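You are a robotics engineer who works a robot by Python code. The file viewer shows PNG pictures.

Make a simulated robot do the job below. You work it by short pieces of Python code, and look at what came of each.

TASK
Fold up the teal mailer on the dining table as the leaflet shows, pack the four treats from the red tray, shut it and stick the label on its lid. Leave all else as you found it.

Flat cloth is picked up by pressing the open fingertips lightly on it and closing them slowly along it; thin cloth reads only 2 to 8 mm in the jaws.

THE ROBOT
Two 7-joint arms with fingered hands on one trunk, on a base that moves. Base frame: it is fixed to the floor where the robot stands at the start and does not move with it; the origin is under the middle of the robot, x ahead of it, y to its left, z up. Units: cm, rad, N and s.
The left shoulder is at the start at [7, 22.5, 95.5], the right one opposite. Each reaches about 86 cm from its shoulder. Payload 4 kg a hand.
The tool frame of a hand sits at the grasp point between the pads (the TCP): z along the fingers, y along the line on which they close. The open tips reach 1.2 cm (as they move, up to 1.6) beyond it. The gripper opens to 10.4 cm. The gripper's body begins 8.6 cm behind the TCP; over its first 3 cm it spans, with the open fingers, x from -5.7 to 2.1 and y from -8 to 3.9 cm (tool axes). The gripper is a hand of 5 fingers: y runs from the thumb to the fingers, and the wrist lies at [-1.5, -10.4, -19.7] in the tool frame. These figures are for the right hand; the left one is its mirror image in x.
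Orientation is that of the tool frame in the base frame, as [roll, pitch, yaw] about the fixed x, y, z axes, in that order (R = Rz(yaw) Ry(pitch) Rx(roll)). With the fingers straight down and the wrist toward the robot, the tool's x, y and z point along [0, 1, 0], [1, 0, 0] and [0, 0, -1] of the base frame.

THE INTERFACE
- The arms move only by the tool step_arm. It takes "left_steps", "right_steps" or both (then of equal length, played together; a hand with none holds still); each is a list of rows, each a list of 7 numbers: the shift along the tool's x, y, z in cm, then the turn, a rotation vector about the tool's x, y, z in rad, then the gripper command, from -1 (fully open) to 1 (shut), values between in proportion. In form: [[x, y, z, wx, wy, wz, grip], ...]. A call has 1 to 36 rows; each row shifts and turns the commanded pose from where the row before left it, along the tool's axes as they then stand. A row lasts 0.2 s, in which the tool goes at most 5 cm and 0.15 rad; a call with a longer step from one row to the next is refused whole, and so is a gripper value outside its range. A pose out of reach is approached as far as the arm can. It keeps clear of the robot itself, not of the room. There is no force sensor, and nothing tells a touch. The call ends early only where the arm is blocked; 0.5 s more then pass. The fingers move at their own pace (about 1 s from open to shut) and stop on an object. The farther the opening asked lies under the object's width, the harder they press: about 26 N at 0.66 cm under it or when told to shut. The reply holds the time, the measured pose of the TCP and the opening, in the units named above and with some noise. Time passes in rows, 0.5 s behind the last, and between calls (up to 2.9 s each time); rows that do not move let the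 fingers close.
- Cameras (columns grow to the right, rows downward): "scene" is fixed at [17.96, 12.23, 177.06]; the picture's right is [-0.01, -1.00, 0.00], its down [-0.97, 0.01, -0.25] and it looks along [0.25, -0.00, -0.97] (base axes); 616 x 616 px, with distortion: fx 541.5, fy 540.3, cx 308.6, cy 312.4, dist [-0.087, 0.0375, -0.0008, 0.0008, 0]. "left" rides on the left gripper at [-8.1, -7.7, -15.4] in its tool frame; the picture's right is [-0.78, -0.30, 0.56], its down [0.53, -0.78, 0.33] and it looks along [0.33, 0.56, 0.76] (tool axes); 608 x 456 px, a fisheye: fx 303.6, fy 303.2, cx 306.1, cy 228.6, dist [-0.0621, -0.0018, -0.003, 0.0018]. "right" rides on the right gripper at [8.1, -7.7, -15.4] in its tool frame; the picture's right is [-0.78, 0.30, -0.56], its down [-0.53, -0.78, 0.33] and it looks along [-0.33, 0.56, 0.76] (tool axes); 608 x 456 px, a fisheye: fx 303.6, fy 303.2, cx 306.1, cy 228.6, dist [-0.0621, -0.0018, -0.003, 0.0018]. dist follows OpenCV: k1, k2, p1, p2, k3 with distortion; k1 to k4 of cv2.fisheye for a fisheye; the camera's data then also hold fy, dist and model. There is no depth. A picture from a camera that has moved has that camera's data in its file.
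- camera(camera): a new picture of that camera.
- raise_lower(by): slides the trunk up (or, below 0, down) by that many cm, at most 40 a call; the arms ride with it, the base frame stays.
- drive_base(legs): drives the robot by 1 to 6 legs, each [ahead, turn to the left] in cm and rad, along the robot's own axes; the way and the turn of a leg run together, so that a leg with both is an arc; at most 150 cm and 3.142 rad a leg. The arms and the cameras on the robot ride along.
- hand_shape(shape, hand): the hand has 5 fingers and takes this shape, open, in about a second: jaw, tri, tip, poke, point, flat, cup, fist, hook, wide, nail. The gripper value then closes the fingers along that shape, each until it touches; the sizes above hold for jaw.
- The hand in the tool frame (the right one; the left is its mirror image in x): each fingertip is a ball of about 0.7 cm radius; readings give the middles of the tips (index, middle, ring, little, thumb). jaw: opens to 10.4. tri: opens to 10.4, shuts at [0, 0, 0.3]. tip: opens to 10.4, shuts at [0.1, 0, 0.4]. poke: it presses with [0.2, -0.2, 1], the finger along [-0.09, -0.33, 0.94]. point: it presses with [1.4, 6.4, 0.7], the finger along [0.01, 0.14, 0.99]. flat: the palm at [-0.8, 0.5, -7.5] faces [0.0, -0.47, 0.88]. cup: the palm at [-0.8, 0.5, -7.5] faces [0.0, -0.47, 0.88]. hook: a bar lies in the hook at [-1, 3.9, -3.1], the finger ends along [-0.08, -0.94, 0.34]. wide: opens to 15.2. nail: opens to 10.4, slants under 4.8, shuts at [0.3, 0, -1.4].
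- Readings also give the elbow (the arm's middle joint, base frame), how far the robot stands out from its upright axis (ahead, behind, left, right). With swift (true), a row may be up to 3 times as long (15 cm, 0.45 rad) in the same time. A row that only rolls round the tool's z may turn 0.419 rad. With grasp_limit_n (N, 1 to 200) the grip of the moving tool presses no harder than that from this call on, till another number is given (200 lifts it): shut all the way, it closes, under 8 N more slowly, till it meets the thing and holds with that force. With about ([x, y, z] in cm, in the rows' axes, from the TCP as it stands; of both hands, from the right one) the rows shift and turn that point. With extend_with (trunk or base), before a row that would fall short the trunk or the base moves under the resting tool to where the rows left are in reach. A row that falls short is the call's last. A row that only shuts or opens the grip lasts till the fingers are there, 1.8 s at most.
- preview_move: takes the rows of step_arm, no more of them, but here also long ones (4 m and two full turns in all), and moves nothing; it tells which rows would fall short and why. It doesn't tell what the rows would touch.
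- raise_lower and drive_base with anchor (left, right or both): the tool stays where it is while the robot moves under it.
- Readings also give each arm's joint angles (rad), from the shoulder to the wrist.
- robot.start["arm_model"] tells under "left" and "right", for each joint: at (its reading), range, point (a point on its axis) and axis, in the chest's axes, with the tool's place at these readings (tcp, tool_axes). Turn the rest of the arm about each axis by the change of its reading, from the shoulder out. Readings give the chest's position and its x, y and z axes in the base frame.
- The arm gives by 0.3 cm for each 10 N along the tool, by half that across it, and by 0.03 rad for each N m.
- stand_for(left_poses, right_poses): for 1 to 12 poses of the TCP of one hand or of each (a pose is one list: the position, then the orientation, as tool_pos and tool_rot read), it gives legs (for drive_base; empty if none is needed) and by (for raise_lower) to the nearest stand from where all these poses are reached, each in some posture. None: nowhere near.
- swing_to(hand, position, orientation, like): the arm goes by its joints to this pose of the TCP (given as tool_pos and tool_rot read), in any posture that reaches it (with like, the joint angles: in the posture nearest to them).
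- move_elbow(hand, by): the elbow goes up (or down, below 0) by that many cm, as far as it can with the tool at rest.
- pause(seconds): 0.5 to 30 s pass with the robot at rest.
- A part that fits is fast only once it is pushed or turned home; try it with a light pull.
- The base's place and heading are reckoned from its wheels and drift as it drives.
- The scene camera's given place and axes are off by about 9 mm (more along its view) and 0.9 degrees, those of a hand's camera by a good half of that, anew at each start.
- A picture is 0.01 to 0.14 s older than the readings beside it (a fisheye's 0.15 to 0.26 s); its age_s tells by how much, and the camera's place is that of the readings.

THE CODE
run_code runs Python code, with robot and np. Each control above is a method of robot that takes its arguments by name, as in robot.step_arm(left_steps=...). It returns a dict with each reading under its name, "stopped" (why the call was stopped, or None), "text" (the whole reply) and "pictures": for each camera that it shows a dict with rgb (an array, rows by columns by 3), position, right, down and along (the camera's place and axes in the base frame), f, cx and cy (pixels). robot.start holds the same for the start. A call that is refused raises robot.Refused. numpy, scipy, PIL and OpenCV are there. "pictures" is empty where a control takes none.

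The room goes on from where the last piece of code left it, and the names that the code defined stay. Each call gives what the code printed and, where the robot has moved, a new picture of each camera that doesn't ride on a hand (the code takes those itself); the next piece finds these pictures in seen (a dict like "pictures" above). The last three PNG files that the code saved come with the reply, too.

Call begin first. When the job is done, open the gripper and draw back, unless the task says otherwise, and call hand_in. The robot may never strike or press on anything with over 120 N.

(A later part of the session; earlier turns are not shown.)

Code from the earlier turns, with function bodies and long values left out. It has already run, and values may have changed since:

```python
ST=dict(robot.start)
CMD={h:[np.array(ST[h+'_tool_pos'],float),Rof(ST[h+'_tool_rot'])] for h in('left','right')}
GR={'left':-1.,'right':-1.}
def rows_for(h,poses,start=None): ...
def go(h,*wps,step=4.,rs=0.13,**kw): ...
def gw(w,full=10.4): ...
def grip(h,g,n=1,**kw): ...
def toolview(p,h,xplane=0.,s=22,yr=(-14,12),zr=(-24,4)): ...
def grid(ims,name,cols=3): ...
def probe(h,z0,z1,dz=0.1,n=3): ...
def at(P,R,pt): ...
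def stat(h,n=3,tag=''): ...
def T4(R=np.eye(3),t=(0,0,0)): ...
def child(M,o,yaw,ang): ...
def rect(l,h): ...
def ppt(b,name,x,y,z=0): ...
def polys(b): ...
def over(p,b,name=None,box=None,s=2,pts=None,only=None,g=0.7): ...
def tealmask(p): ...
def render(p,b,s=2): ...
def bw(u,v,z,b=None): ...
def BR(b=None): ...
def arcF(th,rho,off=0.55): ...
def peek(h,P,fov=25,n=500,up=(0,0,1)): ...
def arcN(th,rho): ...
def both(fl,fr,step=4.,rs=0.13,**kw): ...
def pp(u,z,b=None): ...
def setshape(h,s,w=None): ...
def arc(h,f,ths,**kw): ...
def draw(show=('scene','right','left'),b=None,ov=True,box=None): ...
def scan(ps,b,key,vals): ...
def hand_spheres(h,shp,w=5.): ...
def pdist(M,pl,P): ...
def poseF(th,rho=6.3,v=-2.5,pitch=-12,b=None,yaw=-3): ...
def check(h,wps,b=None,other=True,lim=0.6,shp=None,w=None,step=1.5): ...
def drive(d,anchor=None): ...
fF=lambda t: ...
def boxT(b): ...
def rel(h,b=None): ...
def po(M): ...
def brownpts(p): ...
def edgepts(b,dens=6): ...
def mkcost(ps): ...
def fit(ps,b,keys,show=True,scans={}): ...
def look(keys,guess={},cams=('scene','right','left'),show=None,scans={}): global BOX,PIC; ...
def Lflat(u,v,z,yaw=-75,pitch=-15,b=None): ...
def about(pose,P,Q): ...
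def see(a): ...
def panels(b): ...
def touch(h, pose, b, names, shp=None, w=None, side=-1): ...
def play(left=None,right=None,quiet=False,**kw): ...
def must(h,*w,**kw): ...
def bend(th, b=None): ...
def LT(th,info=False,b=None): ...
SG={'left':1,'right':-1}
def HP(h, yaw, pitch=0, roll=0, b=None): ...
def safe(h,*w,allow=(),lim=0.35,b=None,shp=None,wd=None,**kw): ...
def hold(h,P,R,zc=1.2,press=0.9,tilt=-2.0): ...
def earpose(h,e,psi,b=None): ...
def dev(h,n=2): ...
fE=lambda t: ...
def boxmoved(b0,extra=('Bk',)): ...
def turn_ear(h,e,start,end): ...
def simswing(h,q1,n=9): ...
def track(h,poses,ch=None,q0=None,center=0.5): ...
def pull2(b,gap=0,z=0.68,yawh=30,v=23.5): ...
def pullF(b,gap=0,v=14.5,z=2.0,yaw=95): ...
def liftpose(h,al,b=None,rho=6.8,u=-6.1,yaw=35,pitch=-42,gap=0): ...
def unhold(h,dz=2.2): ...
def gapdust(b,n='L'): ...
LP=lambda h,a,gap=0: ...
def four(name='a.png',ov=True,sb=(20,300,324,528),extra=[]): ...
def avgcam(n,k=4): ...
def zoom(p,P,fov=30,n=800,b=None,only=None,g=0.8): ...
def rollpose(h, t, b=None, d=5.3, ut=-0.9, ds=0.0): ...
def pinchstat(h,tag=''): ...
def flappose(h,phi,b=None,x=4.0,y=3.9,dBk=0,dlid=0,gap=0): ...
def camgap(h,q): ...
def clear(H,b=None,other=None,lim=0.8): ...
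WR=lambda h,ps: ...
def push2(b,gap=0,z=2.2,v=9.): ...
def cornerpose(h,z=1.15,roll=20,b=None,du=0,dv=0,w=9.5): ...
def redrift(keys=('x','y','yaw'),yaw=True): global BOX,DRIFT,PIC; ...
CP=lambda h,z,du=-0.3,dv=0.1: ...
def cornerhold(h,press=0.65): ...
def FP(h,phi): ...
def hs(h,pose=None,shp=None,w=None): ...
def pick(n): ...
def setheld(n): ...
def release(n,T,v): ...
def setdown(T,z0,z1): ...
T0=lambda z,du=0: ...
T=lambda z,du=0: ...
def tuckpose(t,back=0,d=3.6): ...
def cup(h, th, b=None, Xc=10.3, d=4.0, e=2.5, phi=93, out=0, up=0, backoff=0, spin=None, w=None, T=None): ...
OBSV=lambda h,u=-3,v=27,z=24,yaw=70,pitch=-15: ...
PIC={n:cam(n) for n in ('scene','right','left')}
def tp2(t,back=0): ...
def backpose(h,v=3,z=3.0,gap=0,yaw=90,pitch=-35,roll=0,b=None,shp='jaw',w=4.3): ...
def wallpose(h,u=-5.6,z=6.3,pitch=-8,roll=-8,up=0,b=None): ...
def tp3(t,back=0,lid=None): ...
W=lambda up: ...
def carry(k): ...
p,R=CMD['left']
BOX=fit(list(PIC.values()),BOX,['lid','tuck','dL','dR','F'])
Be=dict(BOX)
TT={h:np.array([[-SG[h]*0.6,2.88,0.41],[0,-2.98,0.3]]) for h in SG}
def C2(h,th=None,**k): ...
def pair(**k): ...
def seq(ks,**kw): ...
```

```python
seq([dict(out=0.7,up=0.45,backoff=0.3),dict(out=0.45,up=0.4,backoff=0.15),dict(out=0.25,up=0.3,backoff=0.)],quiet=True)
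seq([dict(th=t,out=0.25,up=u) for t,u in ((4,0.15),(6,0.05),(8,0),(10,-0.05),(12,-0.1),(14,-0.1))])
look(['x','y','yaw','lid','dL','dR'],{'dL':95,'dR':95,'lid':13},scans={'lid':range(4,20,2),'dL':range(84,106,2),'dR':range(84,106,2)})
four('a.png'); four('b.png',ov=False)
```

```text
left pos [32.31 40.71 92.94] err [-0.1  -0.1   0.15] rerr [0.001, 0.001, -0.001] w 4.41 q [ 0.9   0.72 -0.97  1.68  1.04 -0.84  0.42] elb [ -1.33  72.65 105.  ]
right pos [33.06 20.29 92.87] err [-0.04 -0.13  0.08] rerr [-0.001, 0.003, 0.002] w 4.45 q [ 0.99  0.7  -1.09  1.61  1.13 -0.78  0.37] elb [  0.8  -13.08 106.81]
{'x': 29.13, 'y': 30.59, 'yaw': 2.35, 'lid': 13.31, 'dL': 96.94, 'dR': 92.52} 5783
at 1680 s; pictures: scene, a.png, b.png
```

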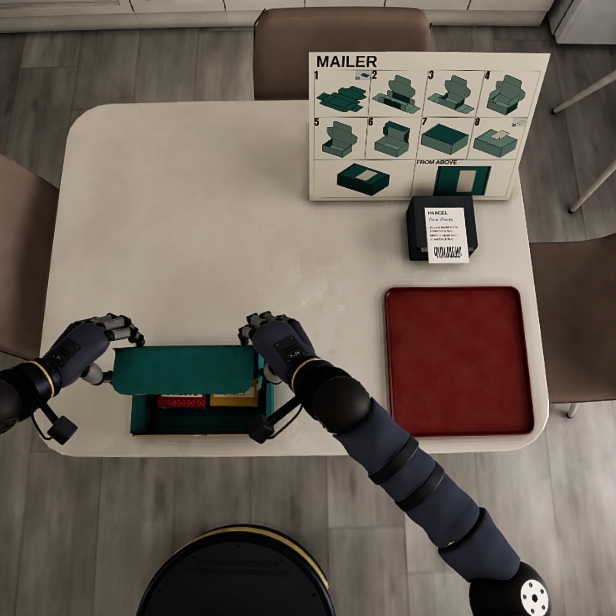

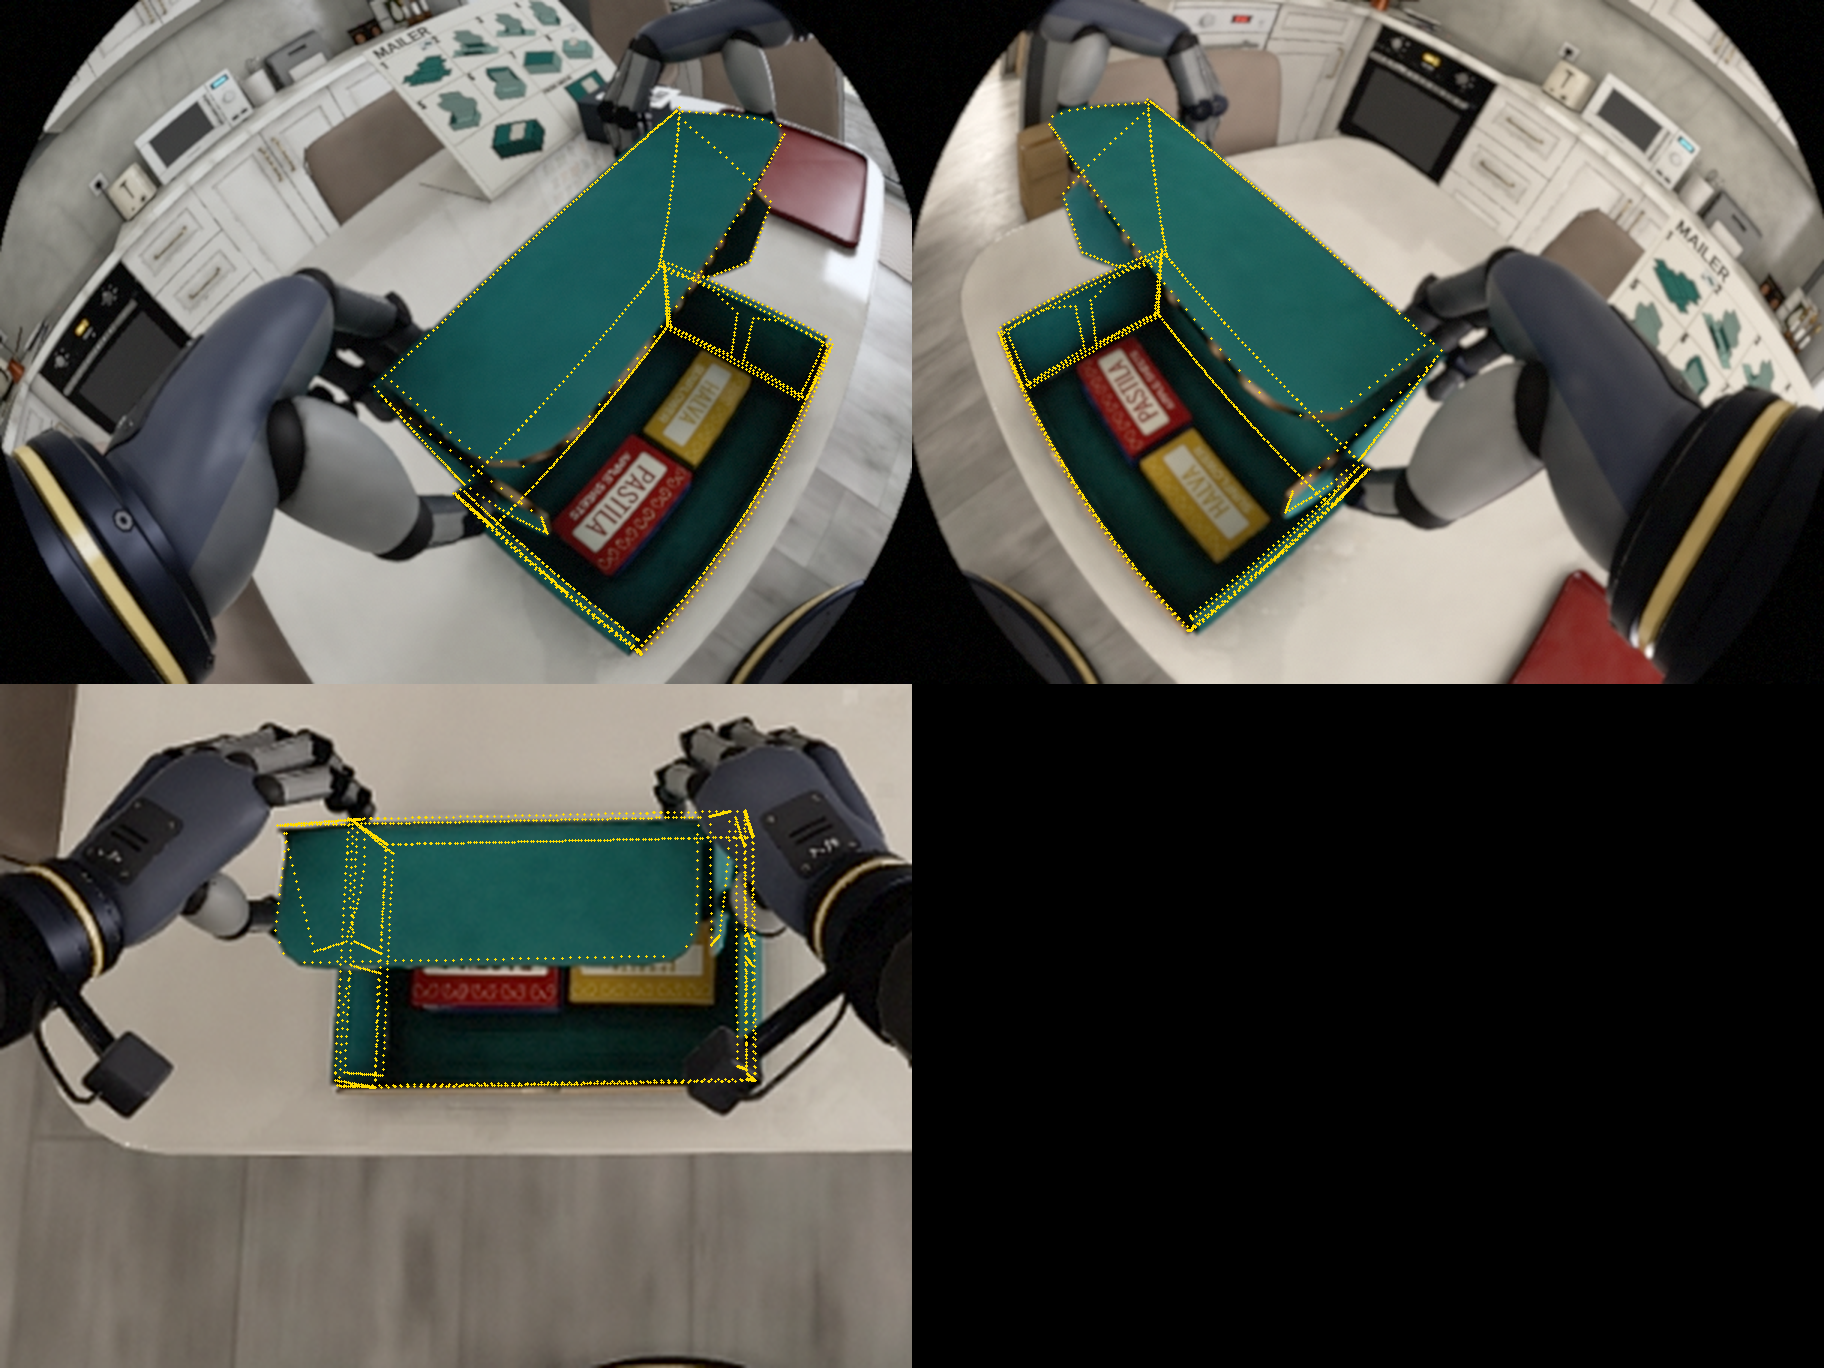

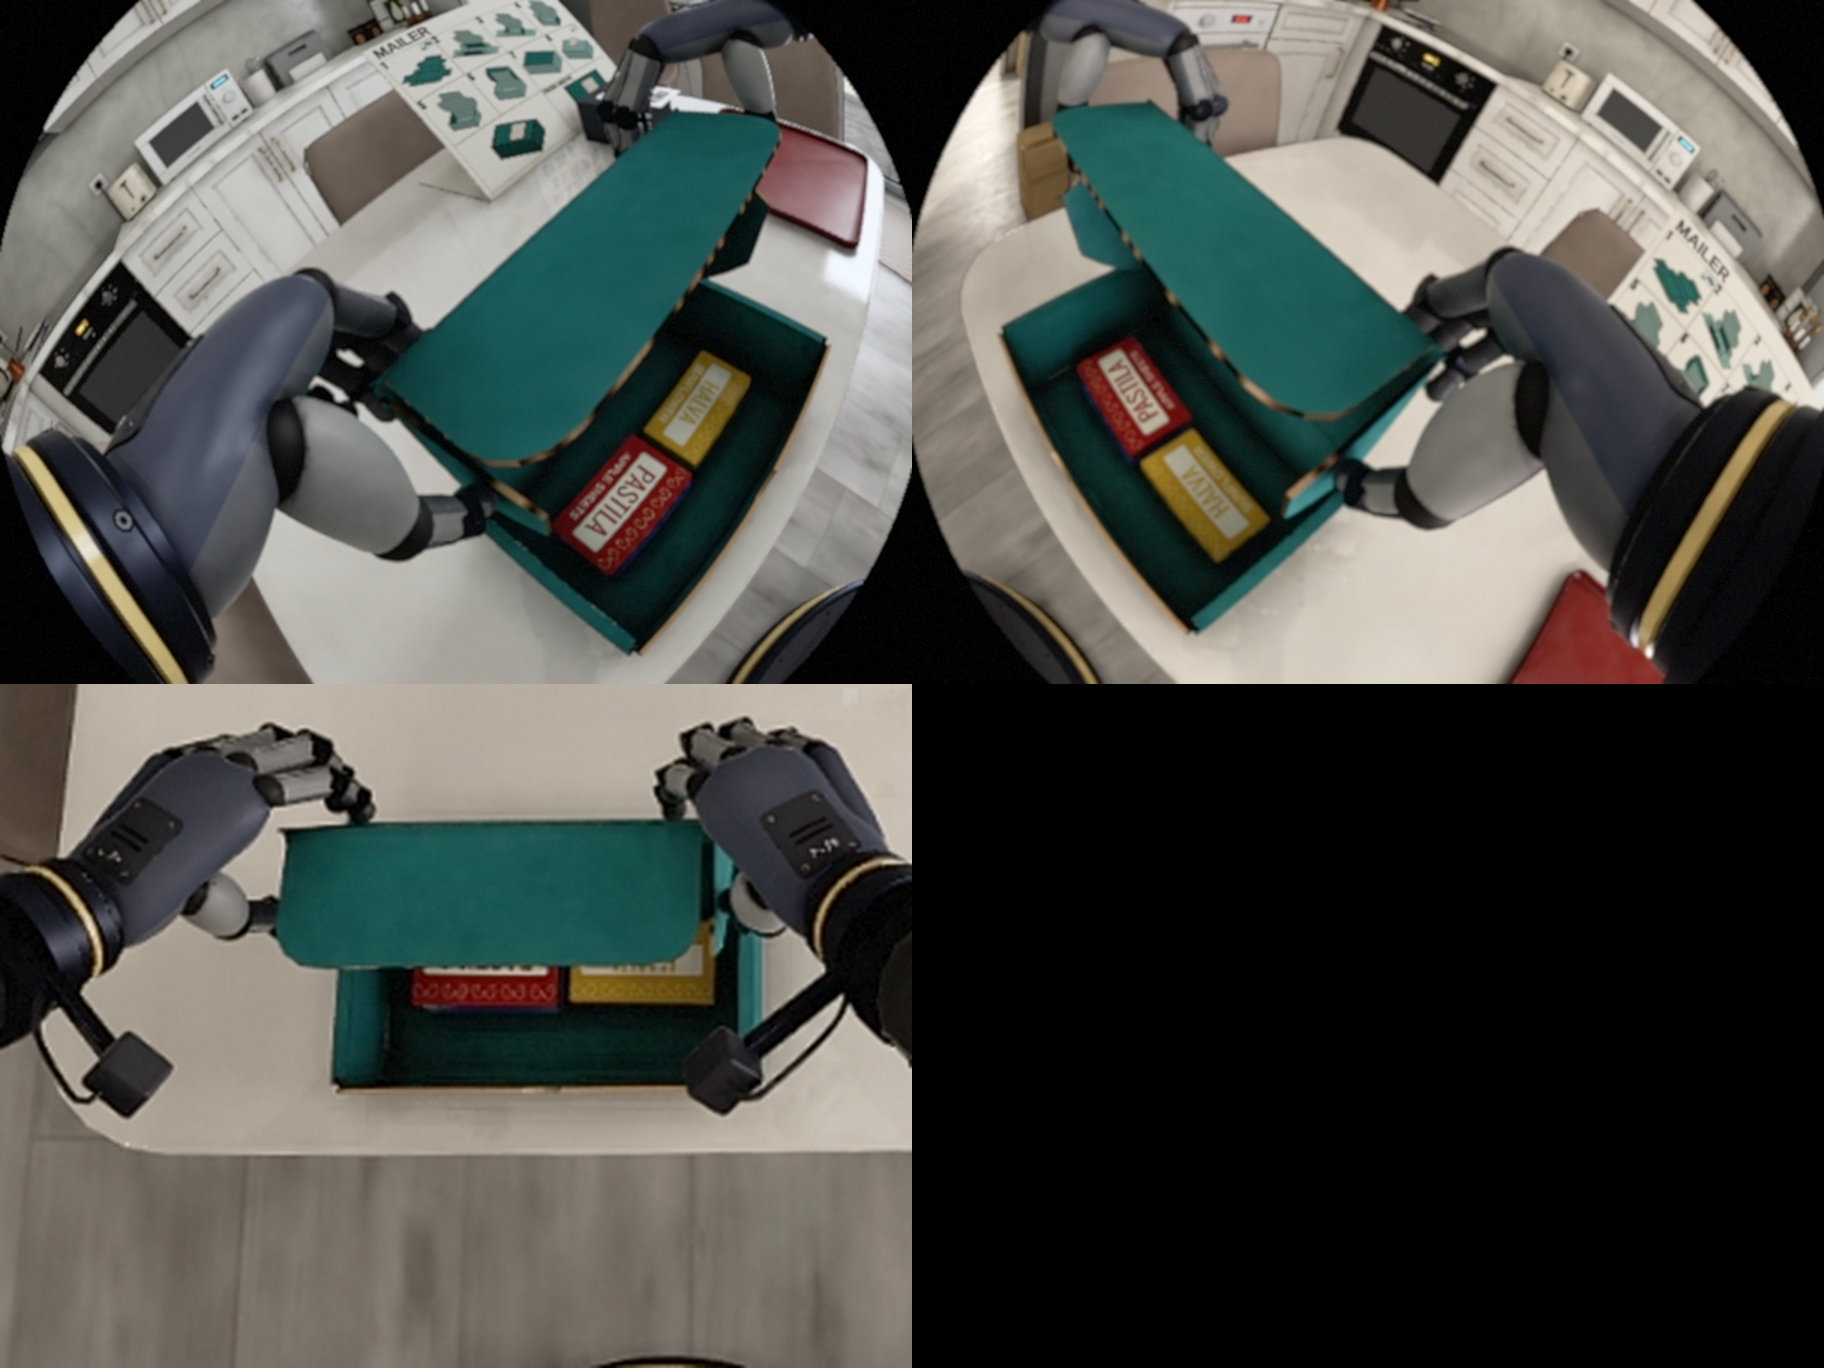

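```python
OUT={'left':0.27,'right':0.12}
def seq2(ths,up=-0.1,**kw): return play(**{h:[(*C2(h,t,out=OUT[h],up=up),GR[h]) for t in ths] for h in SG},**kw)
seq2([14.5,16,18,20,22,24,26,28,30,32,34])
look(['x','y','yaw','lid','dL','dR'],{'lid':33},scans={'lid':range(20,40,2),'dL':range(84,106,2),'dR':range(84,106,2)})
four('a.png'); four('b.png',ov=False)
```

```text
left pos [29.06 40.72 91.22] err [-0.23 -0.    0.31] rerr [0.001, -0.001, -0.003] w 4.36 q [ 0.58  0.8  -0.87  1.91  0.5  -0.57  0.58] elb [ -7.75  74.26 101.11]
right pos [29.74 20.39 91.2 ] err [-0.24 -0.05  0.29] rerr [0.003, -0.001, 0.003] w 4.33 q [ 0.68  0.78 -0.97  1.86  0.55 -0.52  0.57] elb [ -5.27 -15.34 102.2 ]
{'x': 28.59, 'y': 30.63, 'yaw': 1.55, 'lid': 30.93, 'dL': 95.5, 'dR': 92.47} 5328
at 1683 s; pictures: scene, a.png, b.png
```

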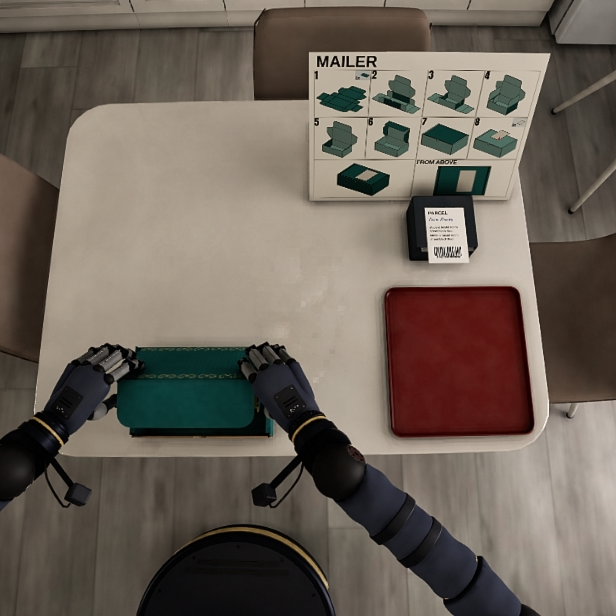

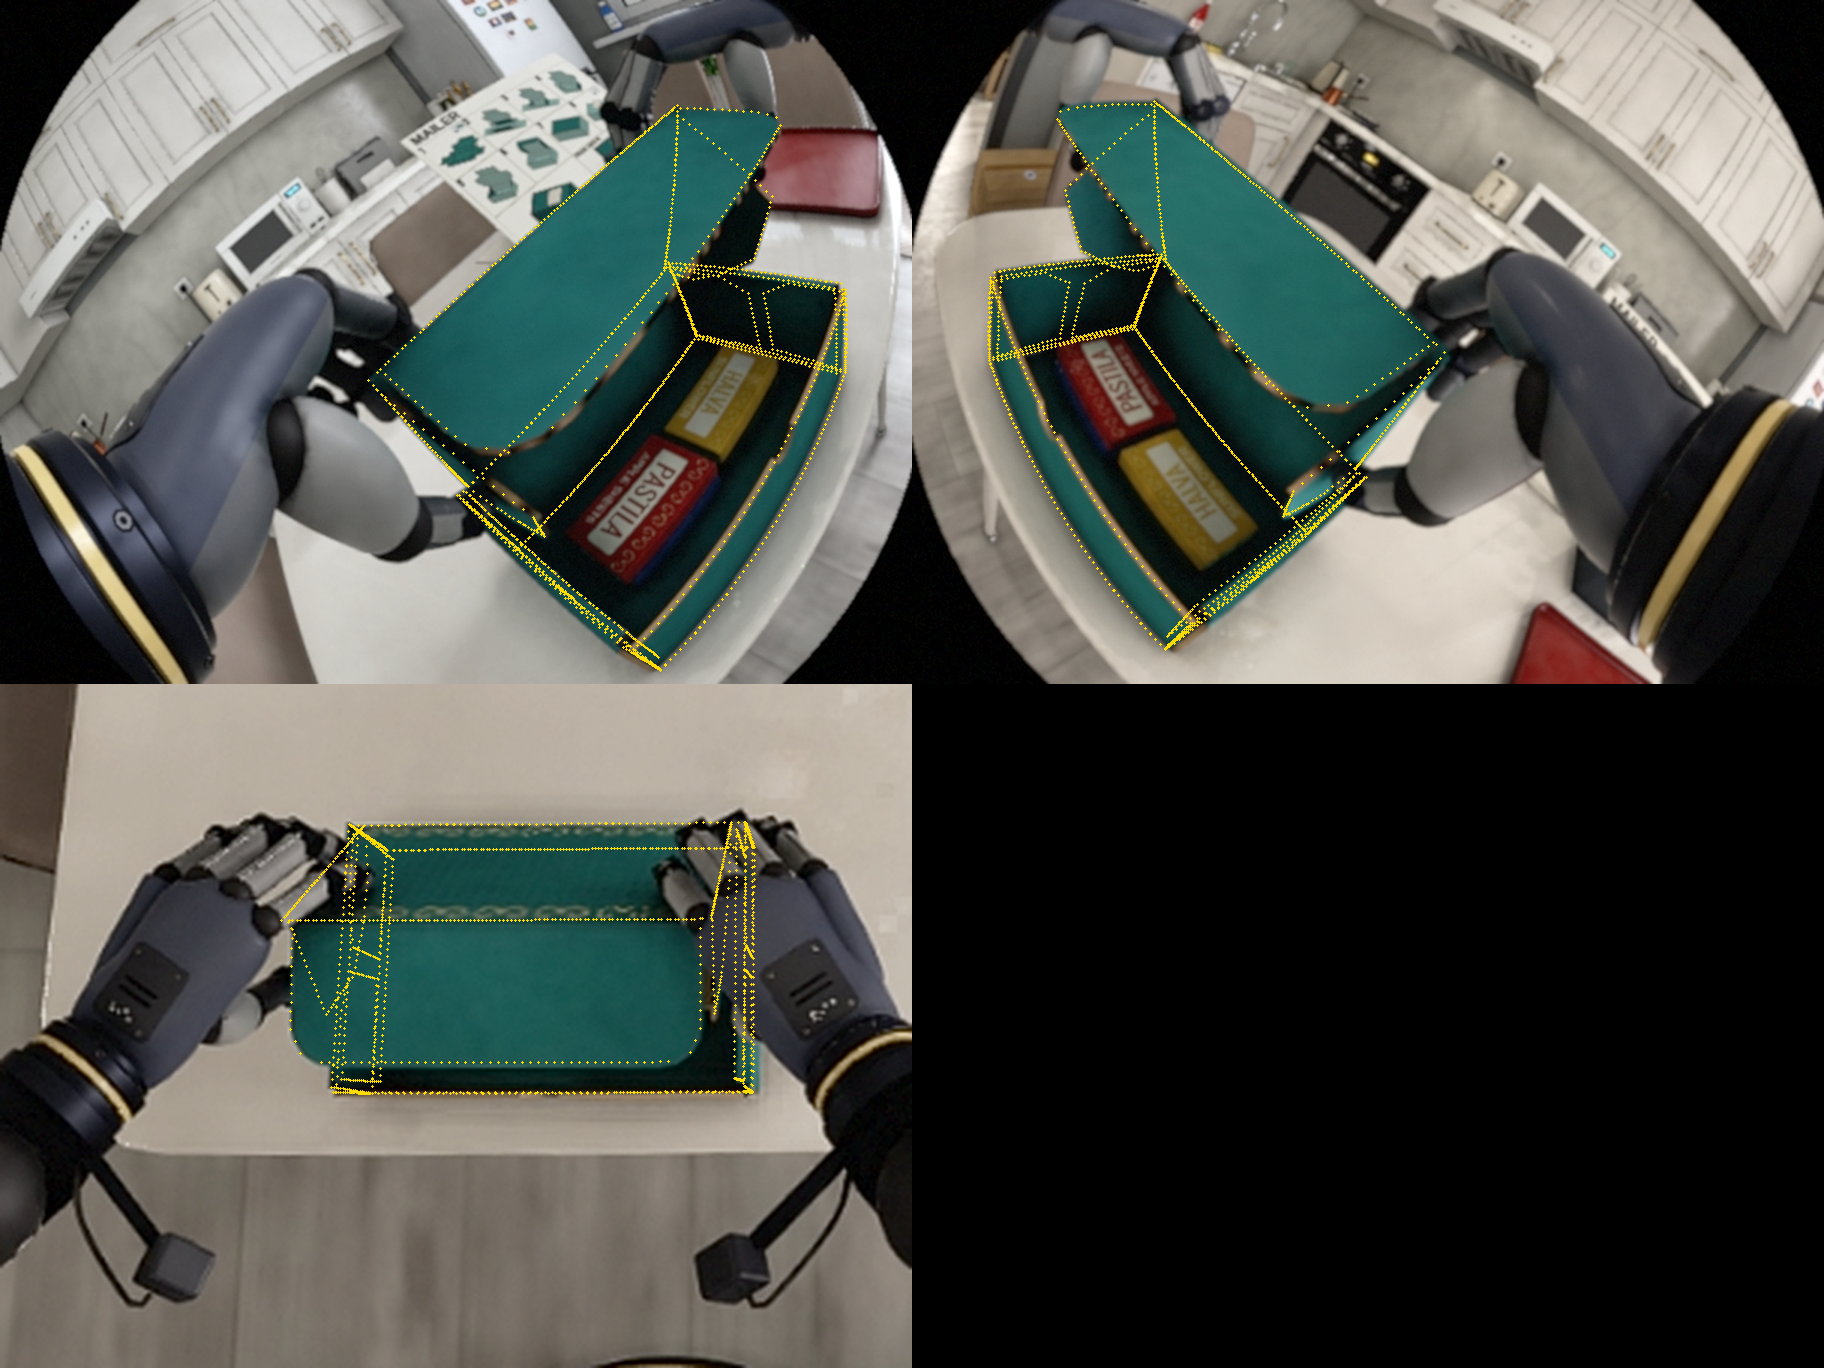

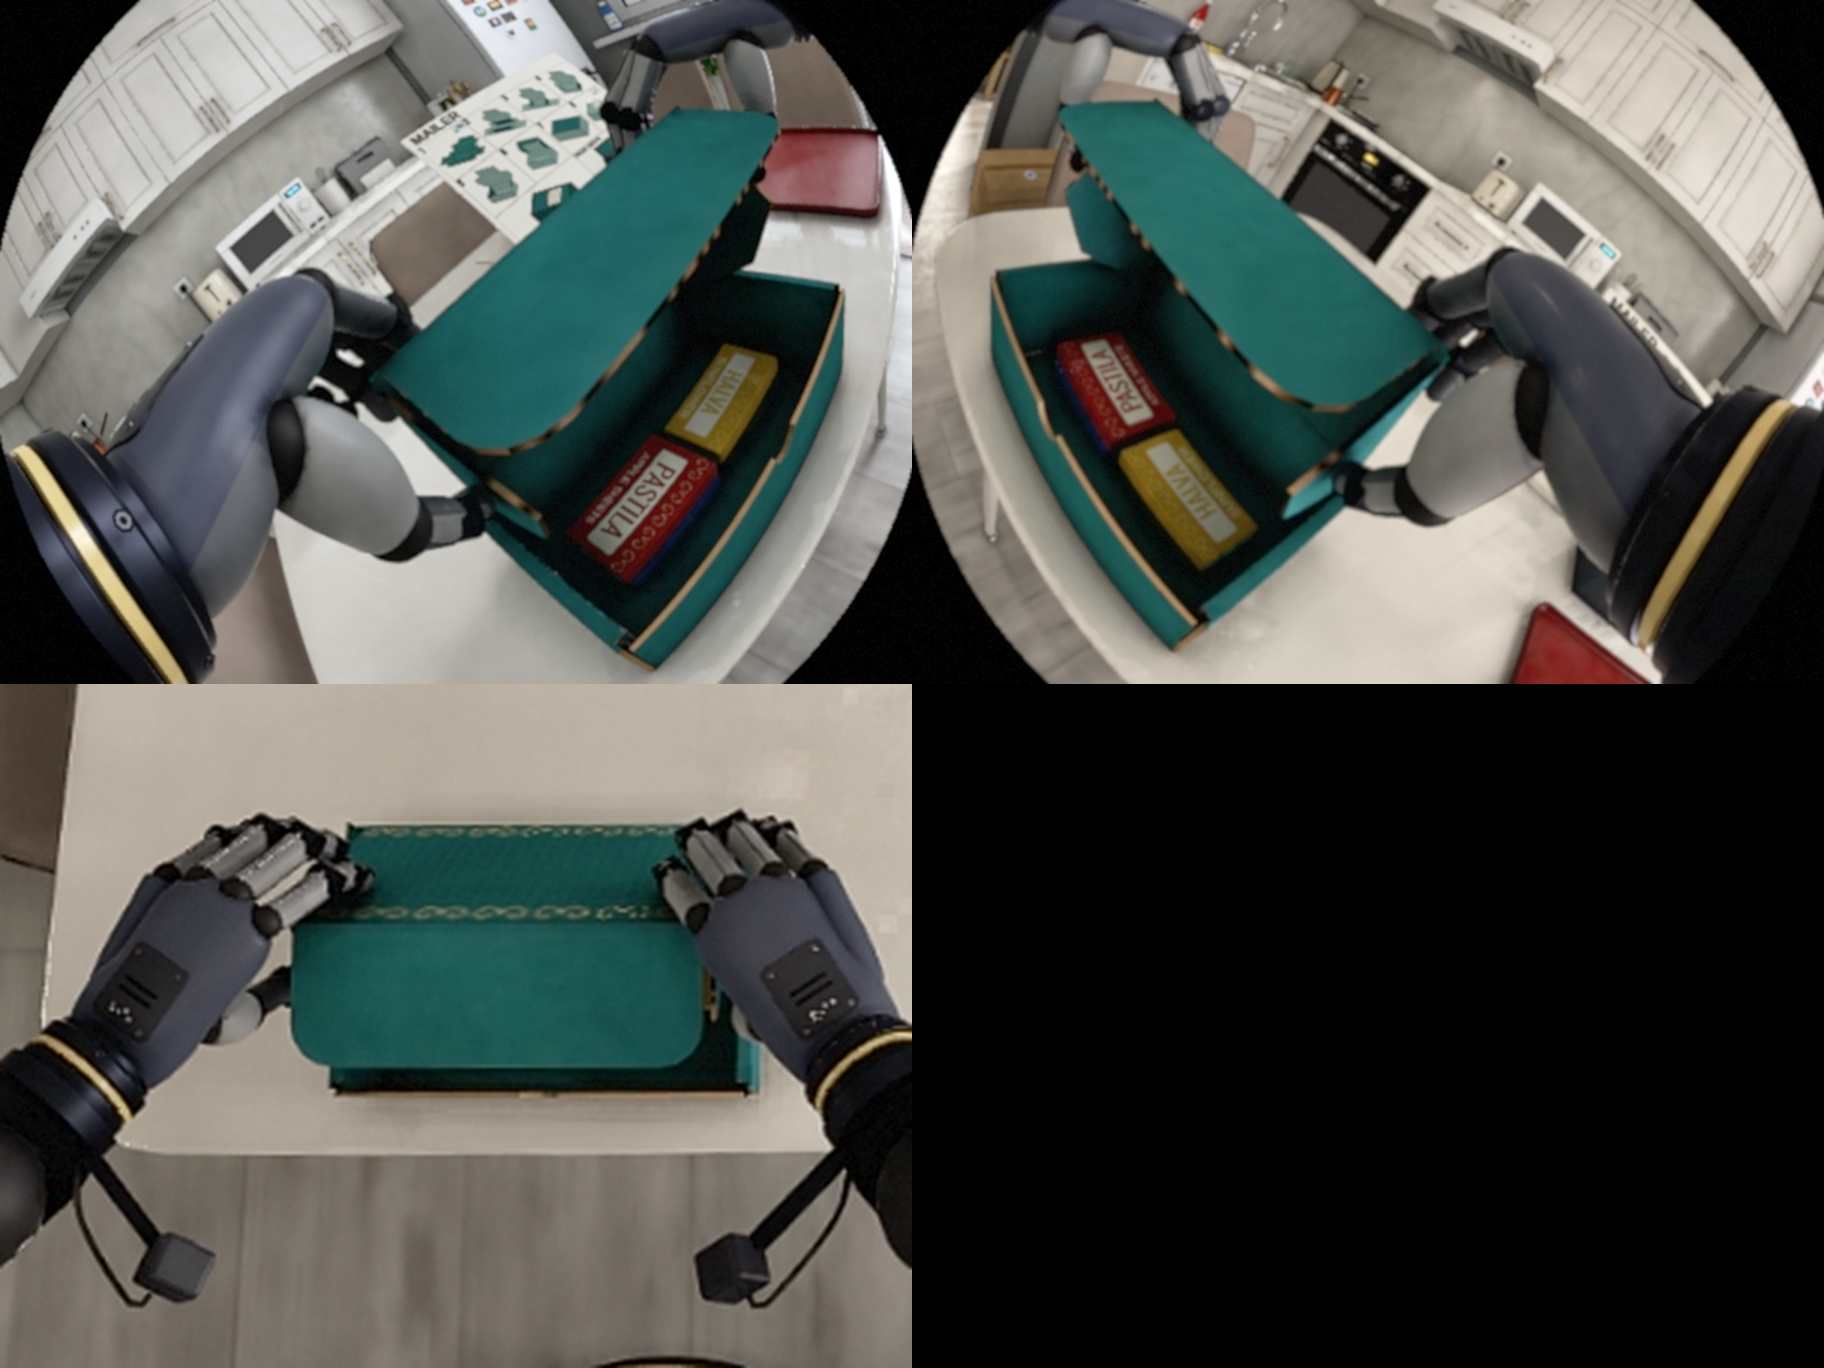

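```python
ths=[36,38.5,41,43.5,46,48.5,51,53.5,56,58]
for h in SG:
    print(h,robot.preview_move(**{h+'_steps':rows_for(h,[(*C2(h,t,out=OUT[h],up=0.1),GR[h]) for t in ths])})['text'].split('\n')[0][:150], clear(hs(h,C2(h,58,out=OUT[h],up=0.1)),dict(BOX,lid=56),None,0.8))
seq2(ths,up=0.1)
look(['x','y','yaw','lid','tuck'],{'lid':55},scans={'lid':range(44,62,2)})
four('a.png'); four('b.png',ov=False)
```

```text
left every row is in reach {'lid:mid': 0.7, 'lid:index': 0.0, 'dL:thumb': -0.1}
right every row is in reach {'lid:mid': 0.8, 'lid:index': 0.1, 'dR:thumb': -0.1}
left pos [26.32 40.68 87.82] err [-0.19  0.05  0.3 ] rerr [-0.002, 0.0, -0.001] w 4.33 q [ 0.08  0.59 -0.53  1.89 -0.12 -0.14  0.53] elb [-18.1   69.4   92.69]
right pos [27.06 20.17 87.68] err [-0.13 -0.18  0.16] rerr [0.001, -0.004, -0.001] w 4.41 q [ 0.15  0.6  -0.61  1.85 -0.08 -0.12  0.52] elb [-15.79 -10.6   93.14]
{'x': 28.14, 'y': 30.64, 'yaw': 1.44, 'lid': 53.56, 'tuck': 70.26} 4741
at 1685 s; pictures: scene, a.png, b.png
```

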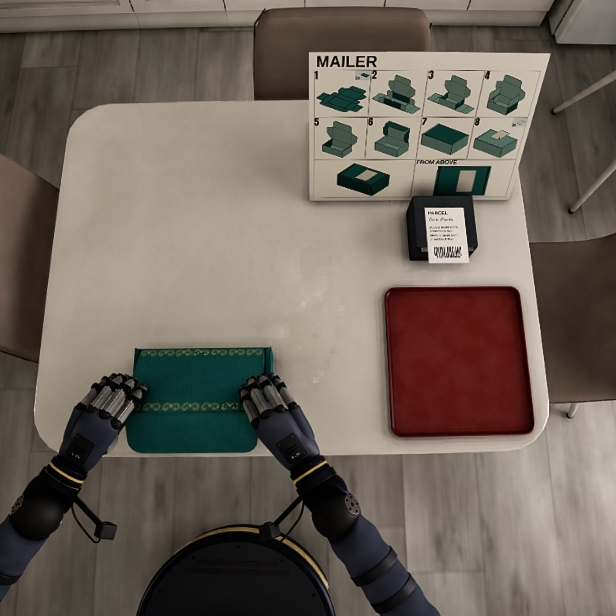

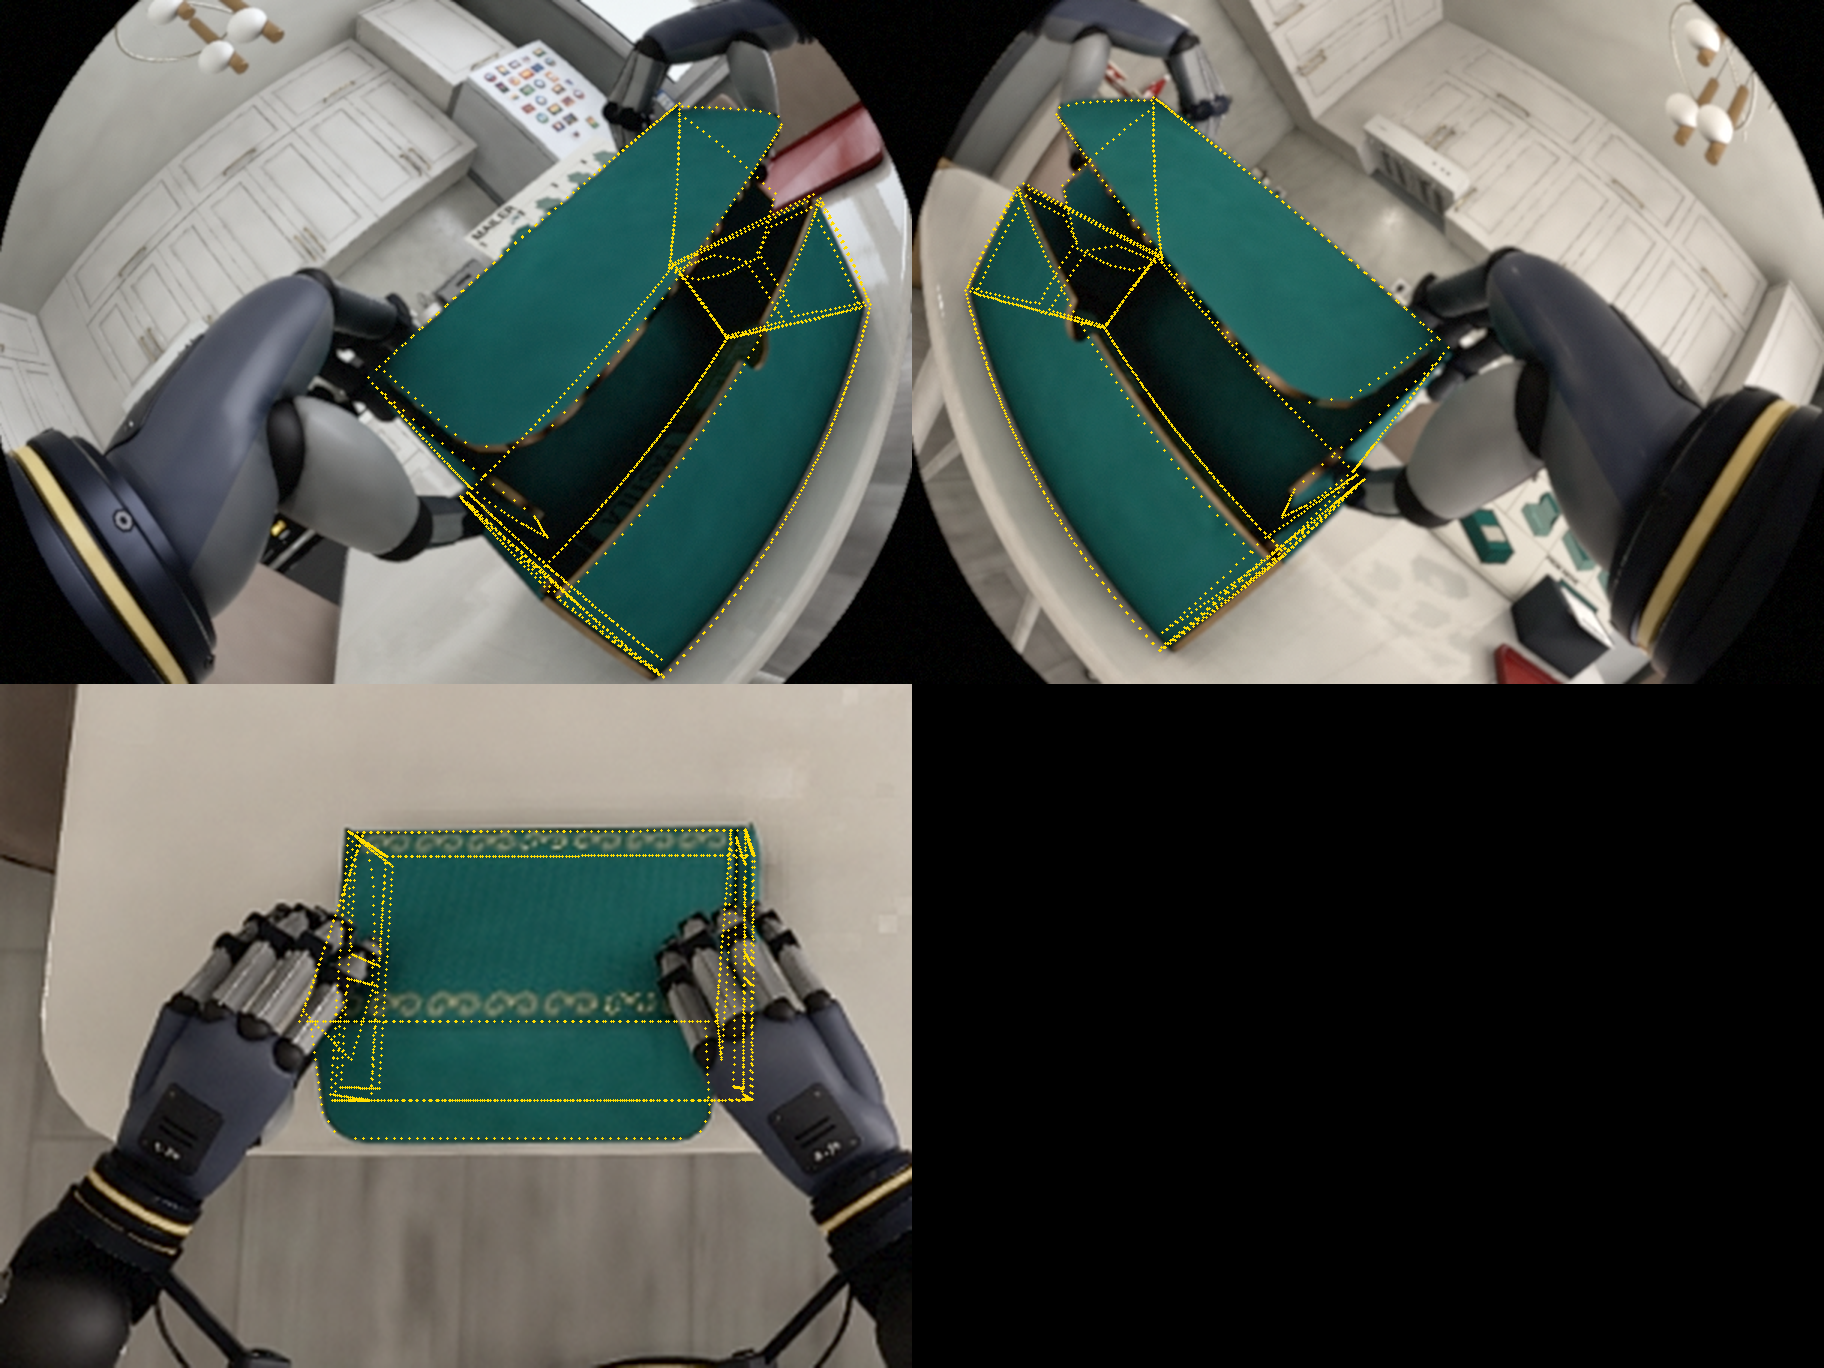

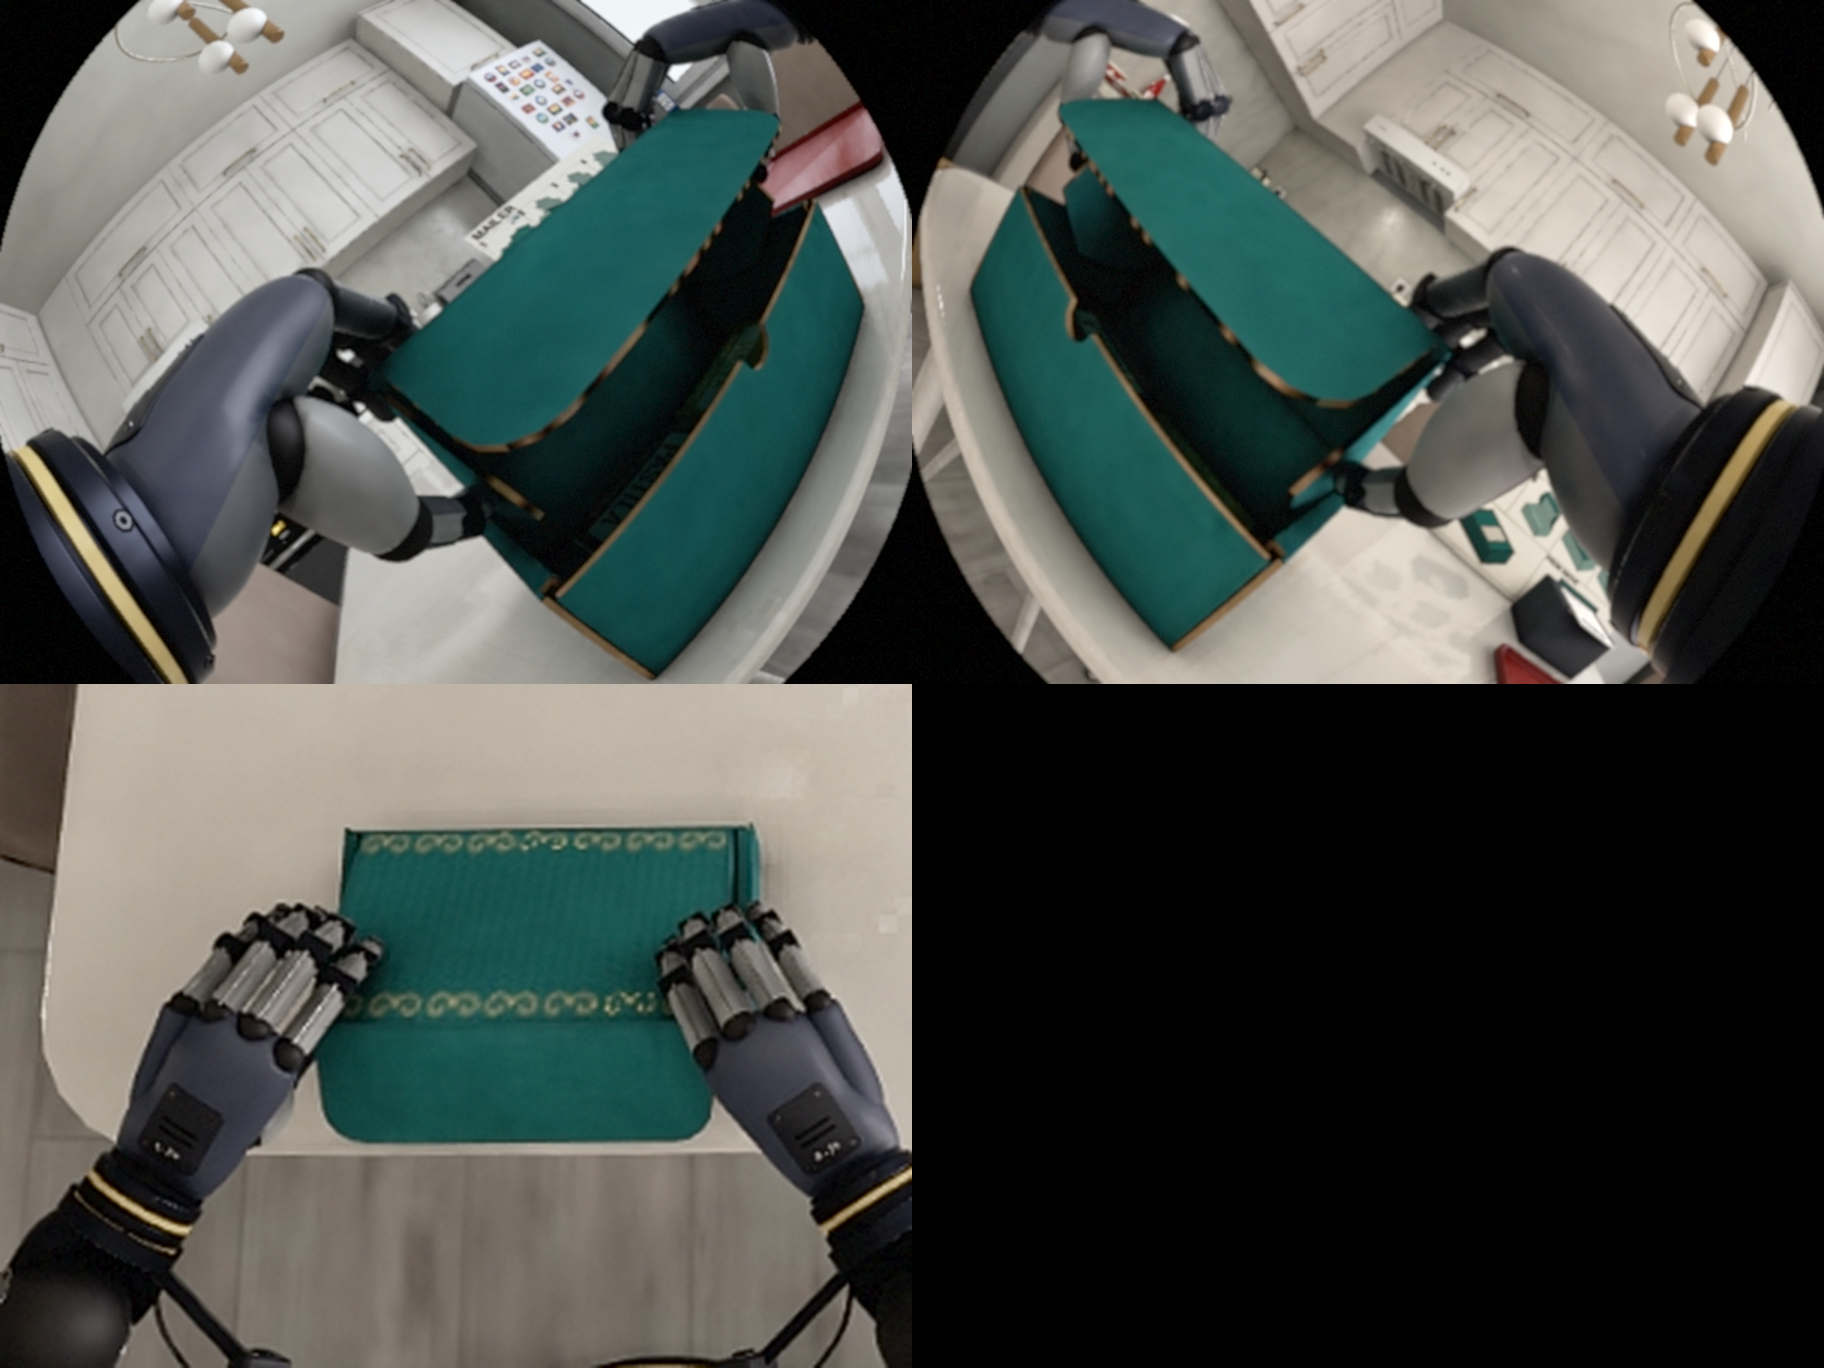

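```python
seq([dict(th=58,out=o,up=0.1) for o in (0.5,0.8,1.2)],quiet=True)
seq([dict(th=t,out=1.2,up=0.1,backoff=bo) for t,bo in ((56,0.2),(54,0.4),(52,0.6),(50,0.8),(48,1.0),(46,1.2))],quiet=True)
look(['x','y','yaw','lid','tuck'],{'lid':48,'dL':88,'dR':88},scans={'lid':range(34,58,2)})
four('a.png')
for h in SG: print(clear(hs(h),BOX,None,1.5))
```

```text
{'x': 28.19, 'y': 30.6, 'yaw': 2.26, 'lid': 40.62, 'tuck': 69.2} 4680
{'lid:index': 1.0, 'dL:thumb': 0.3}
{'lid:index': 0.9, 'dR:index': 1.5, 'dR:thumb': 0.6}
at 1688 s; pictures: scene, a.png
```

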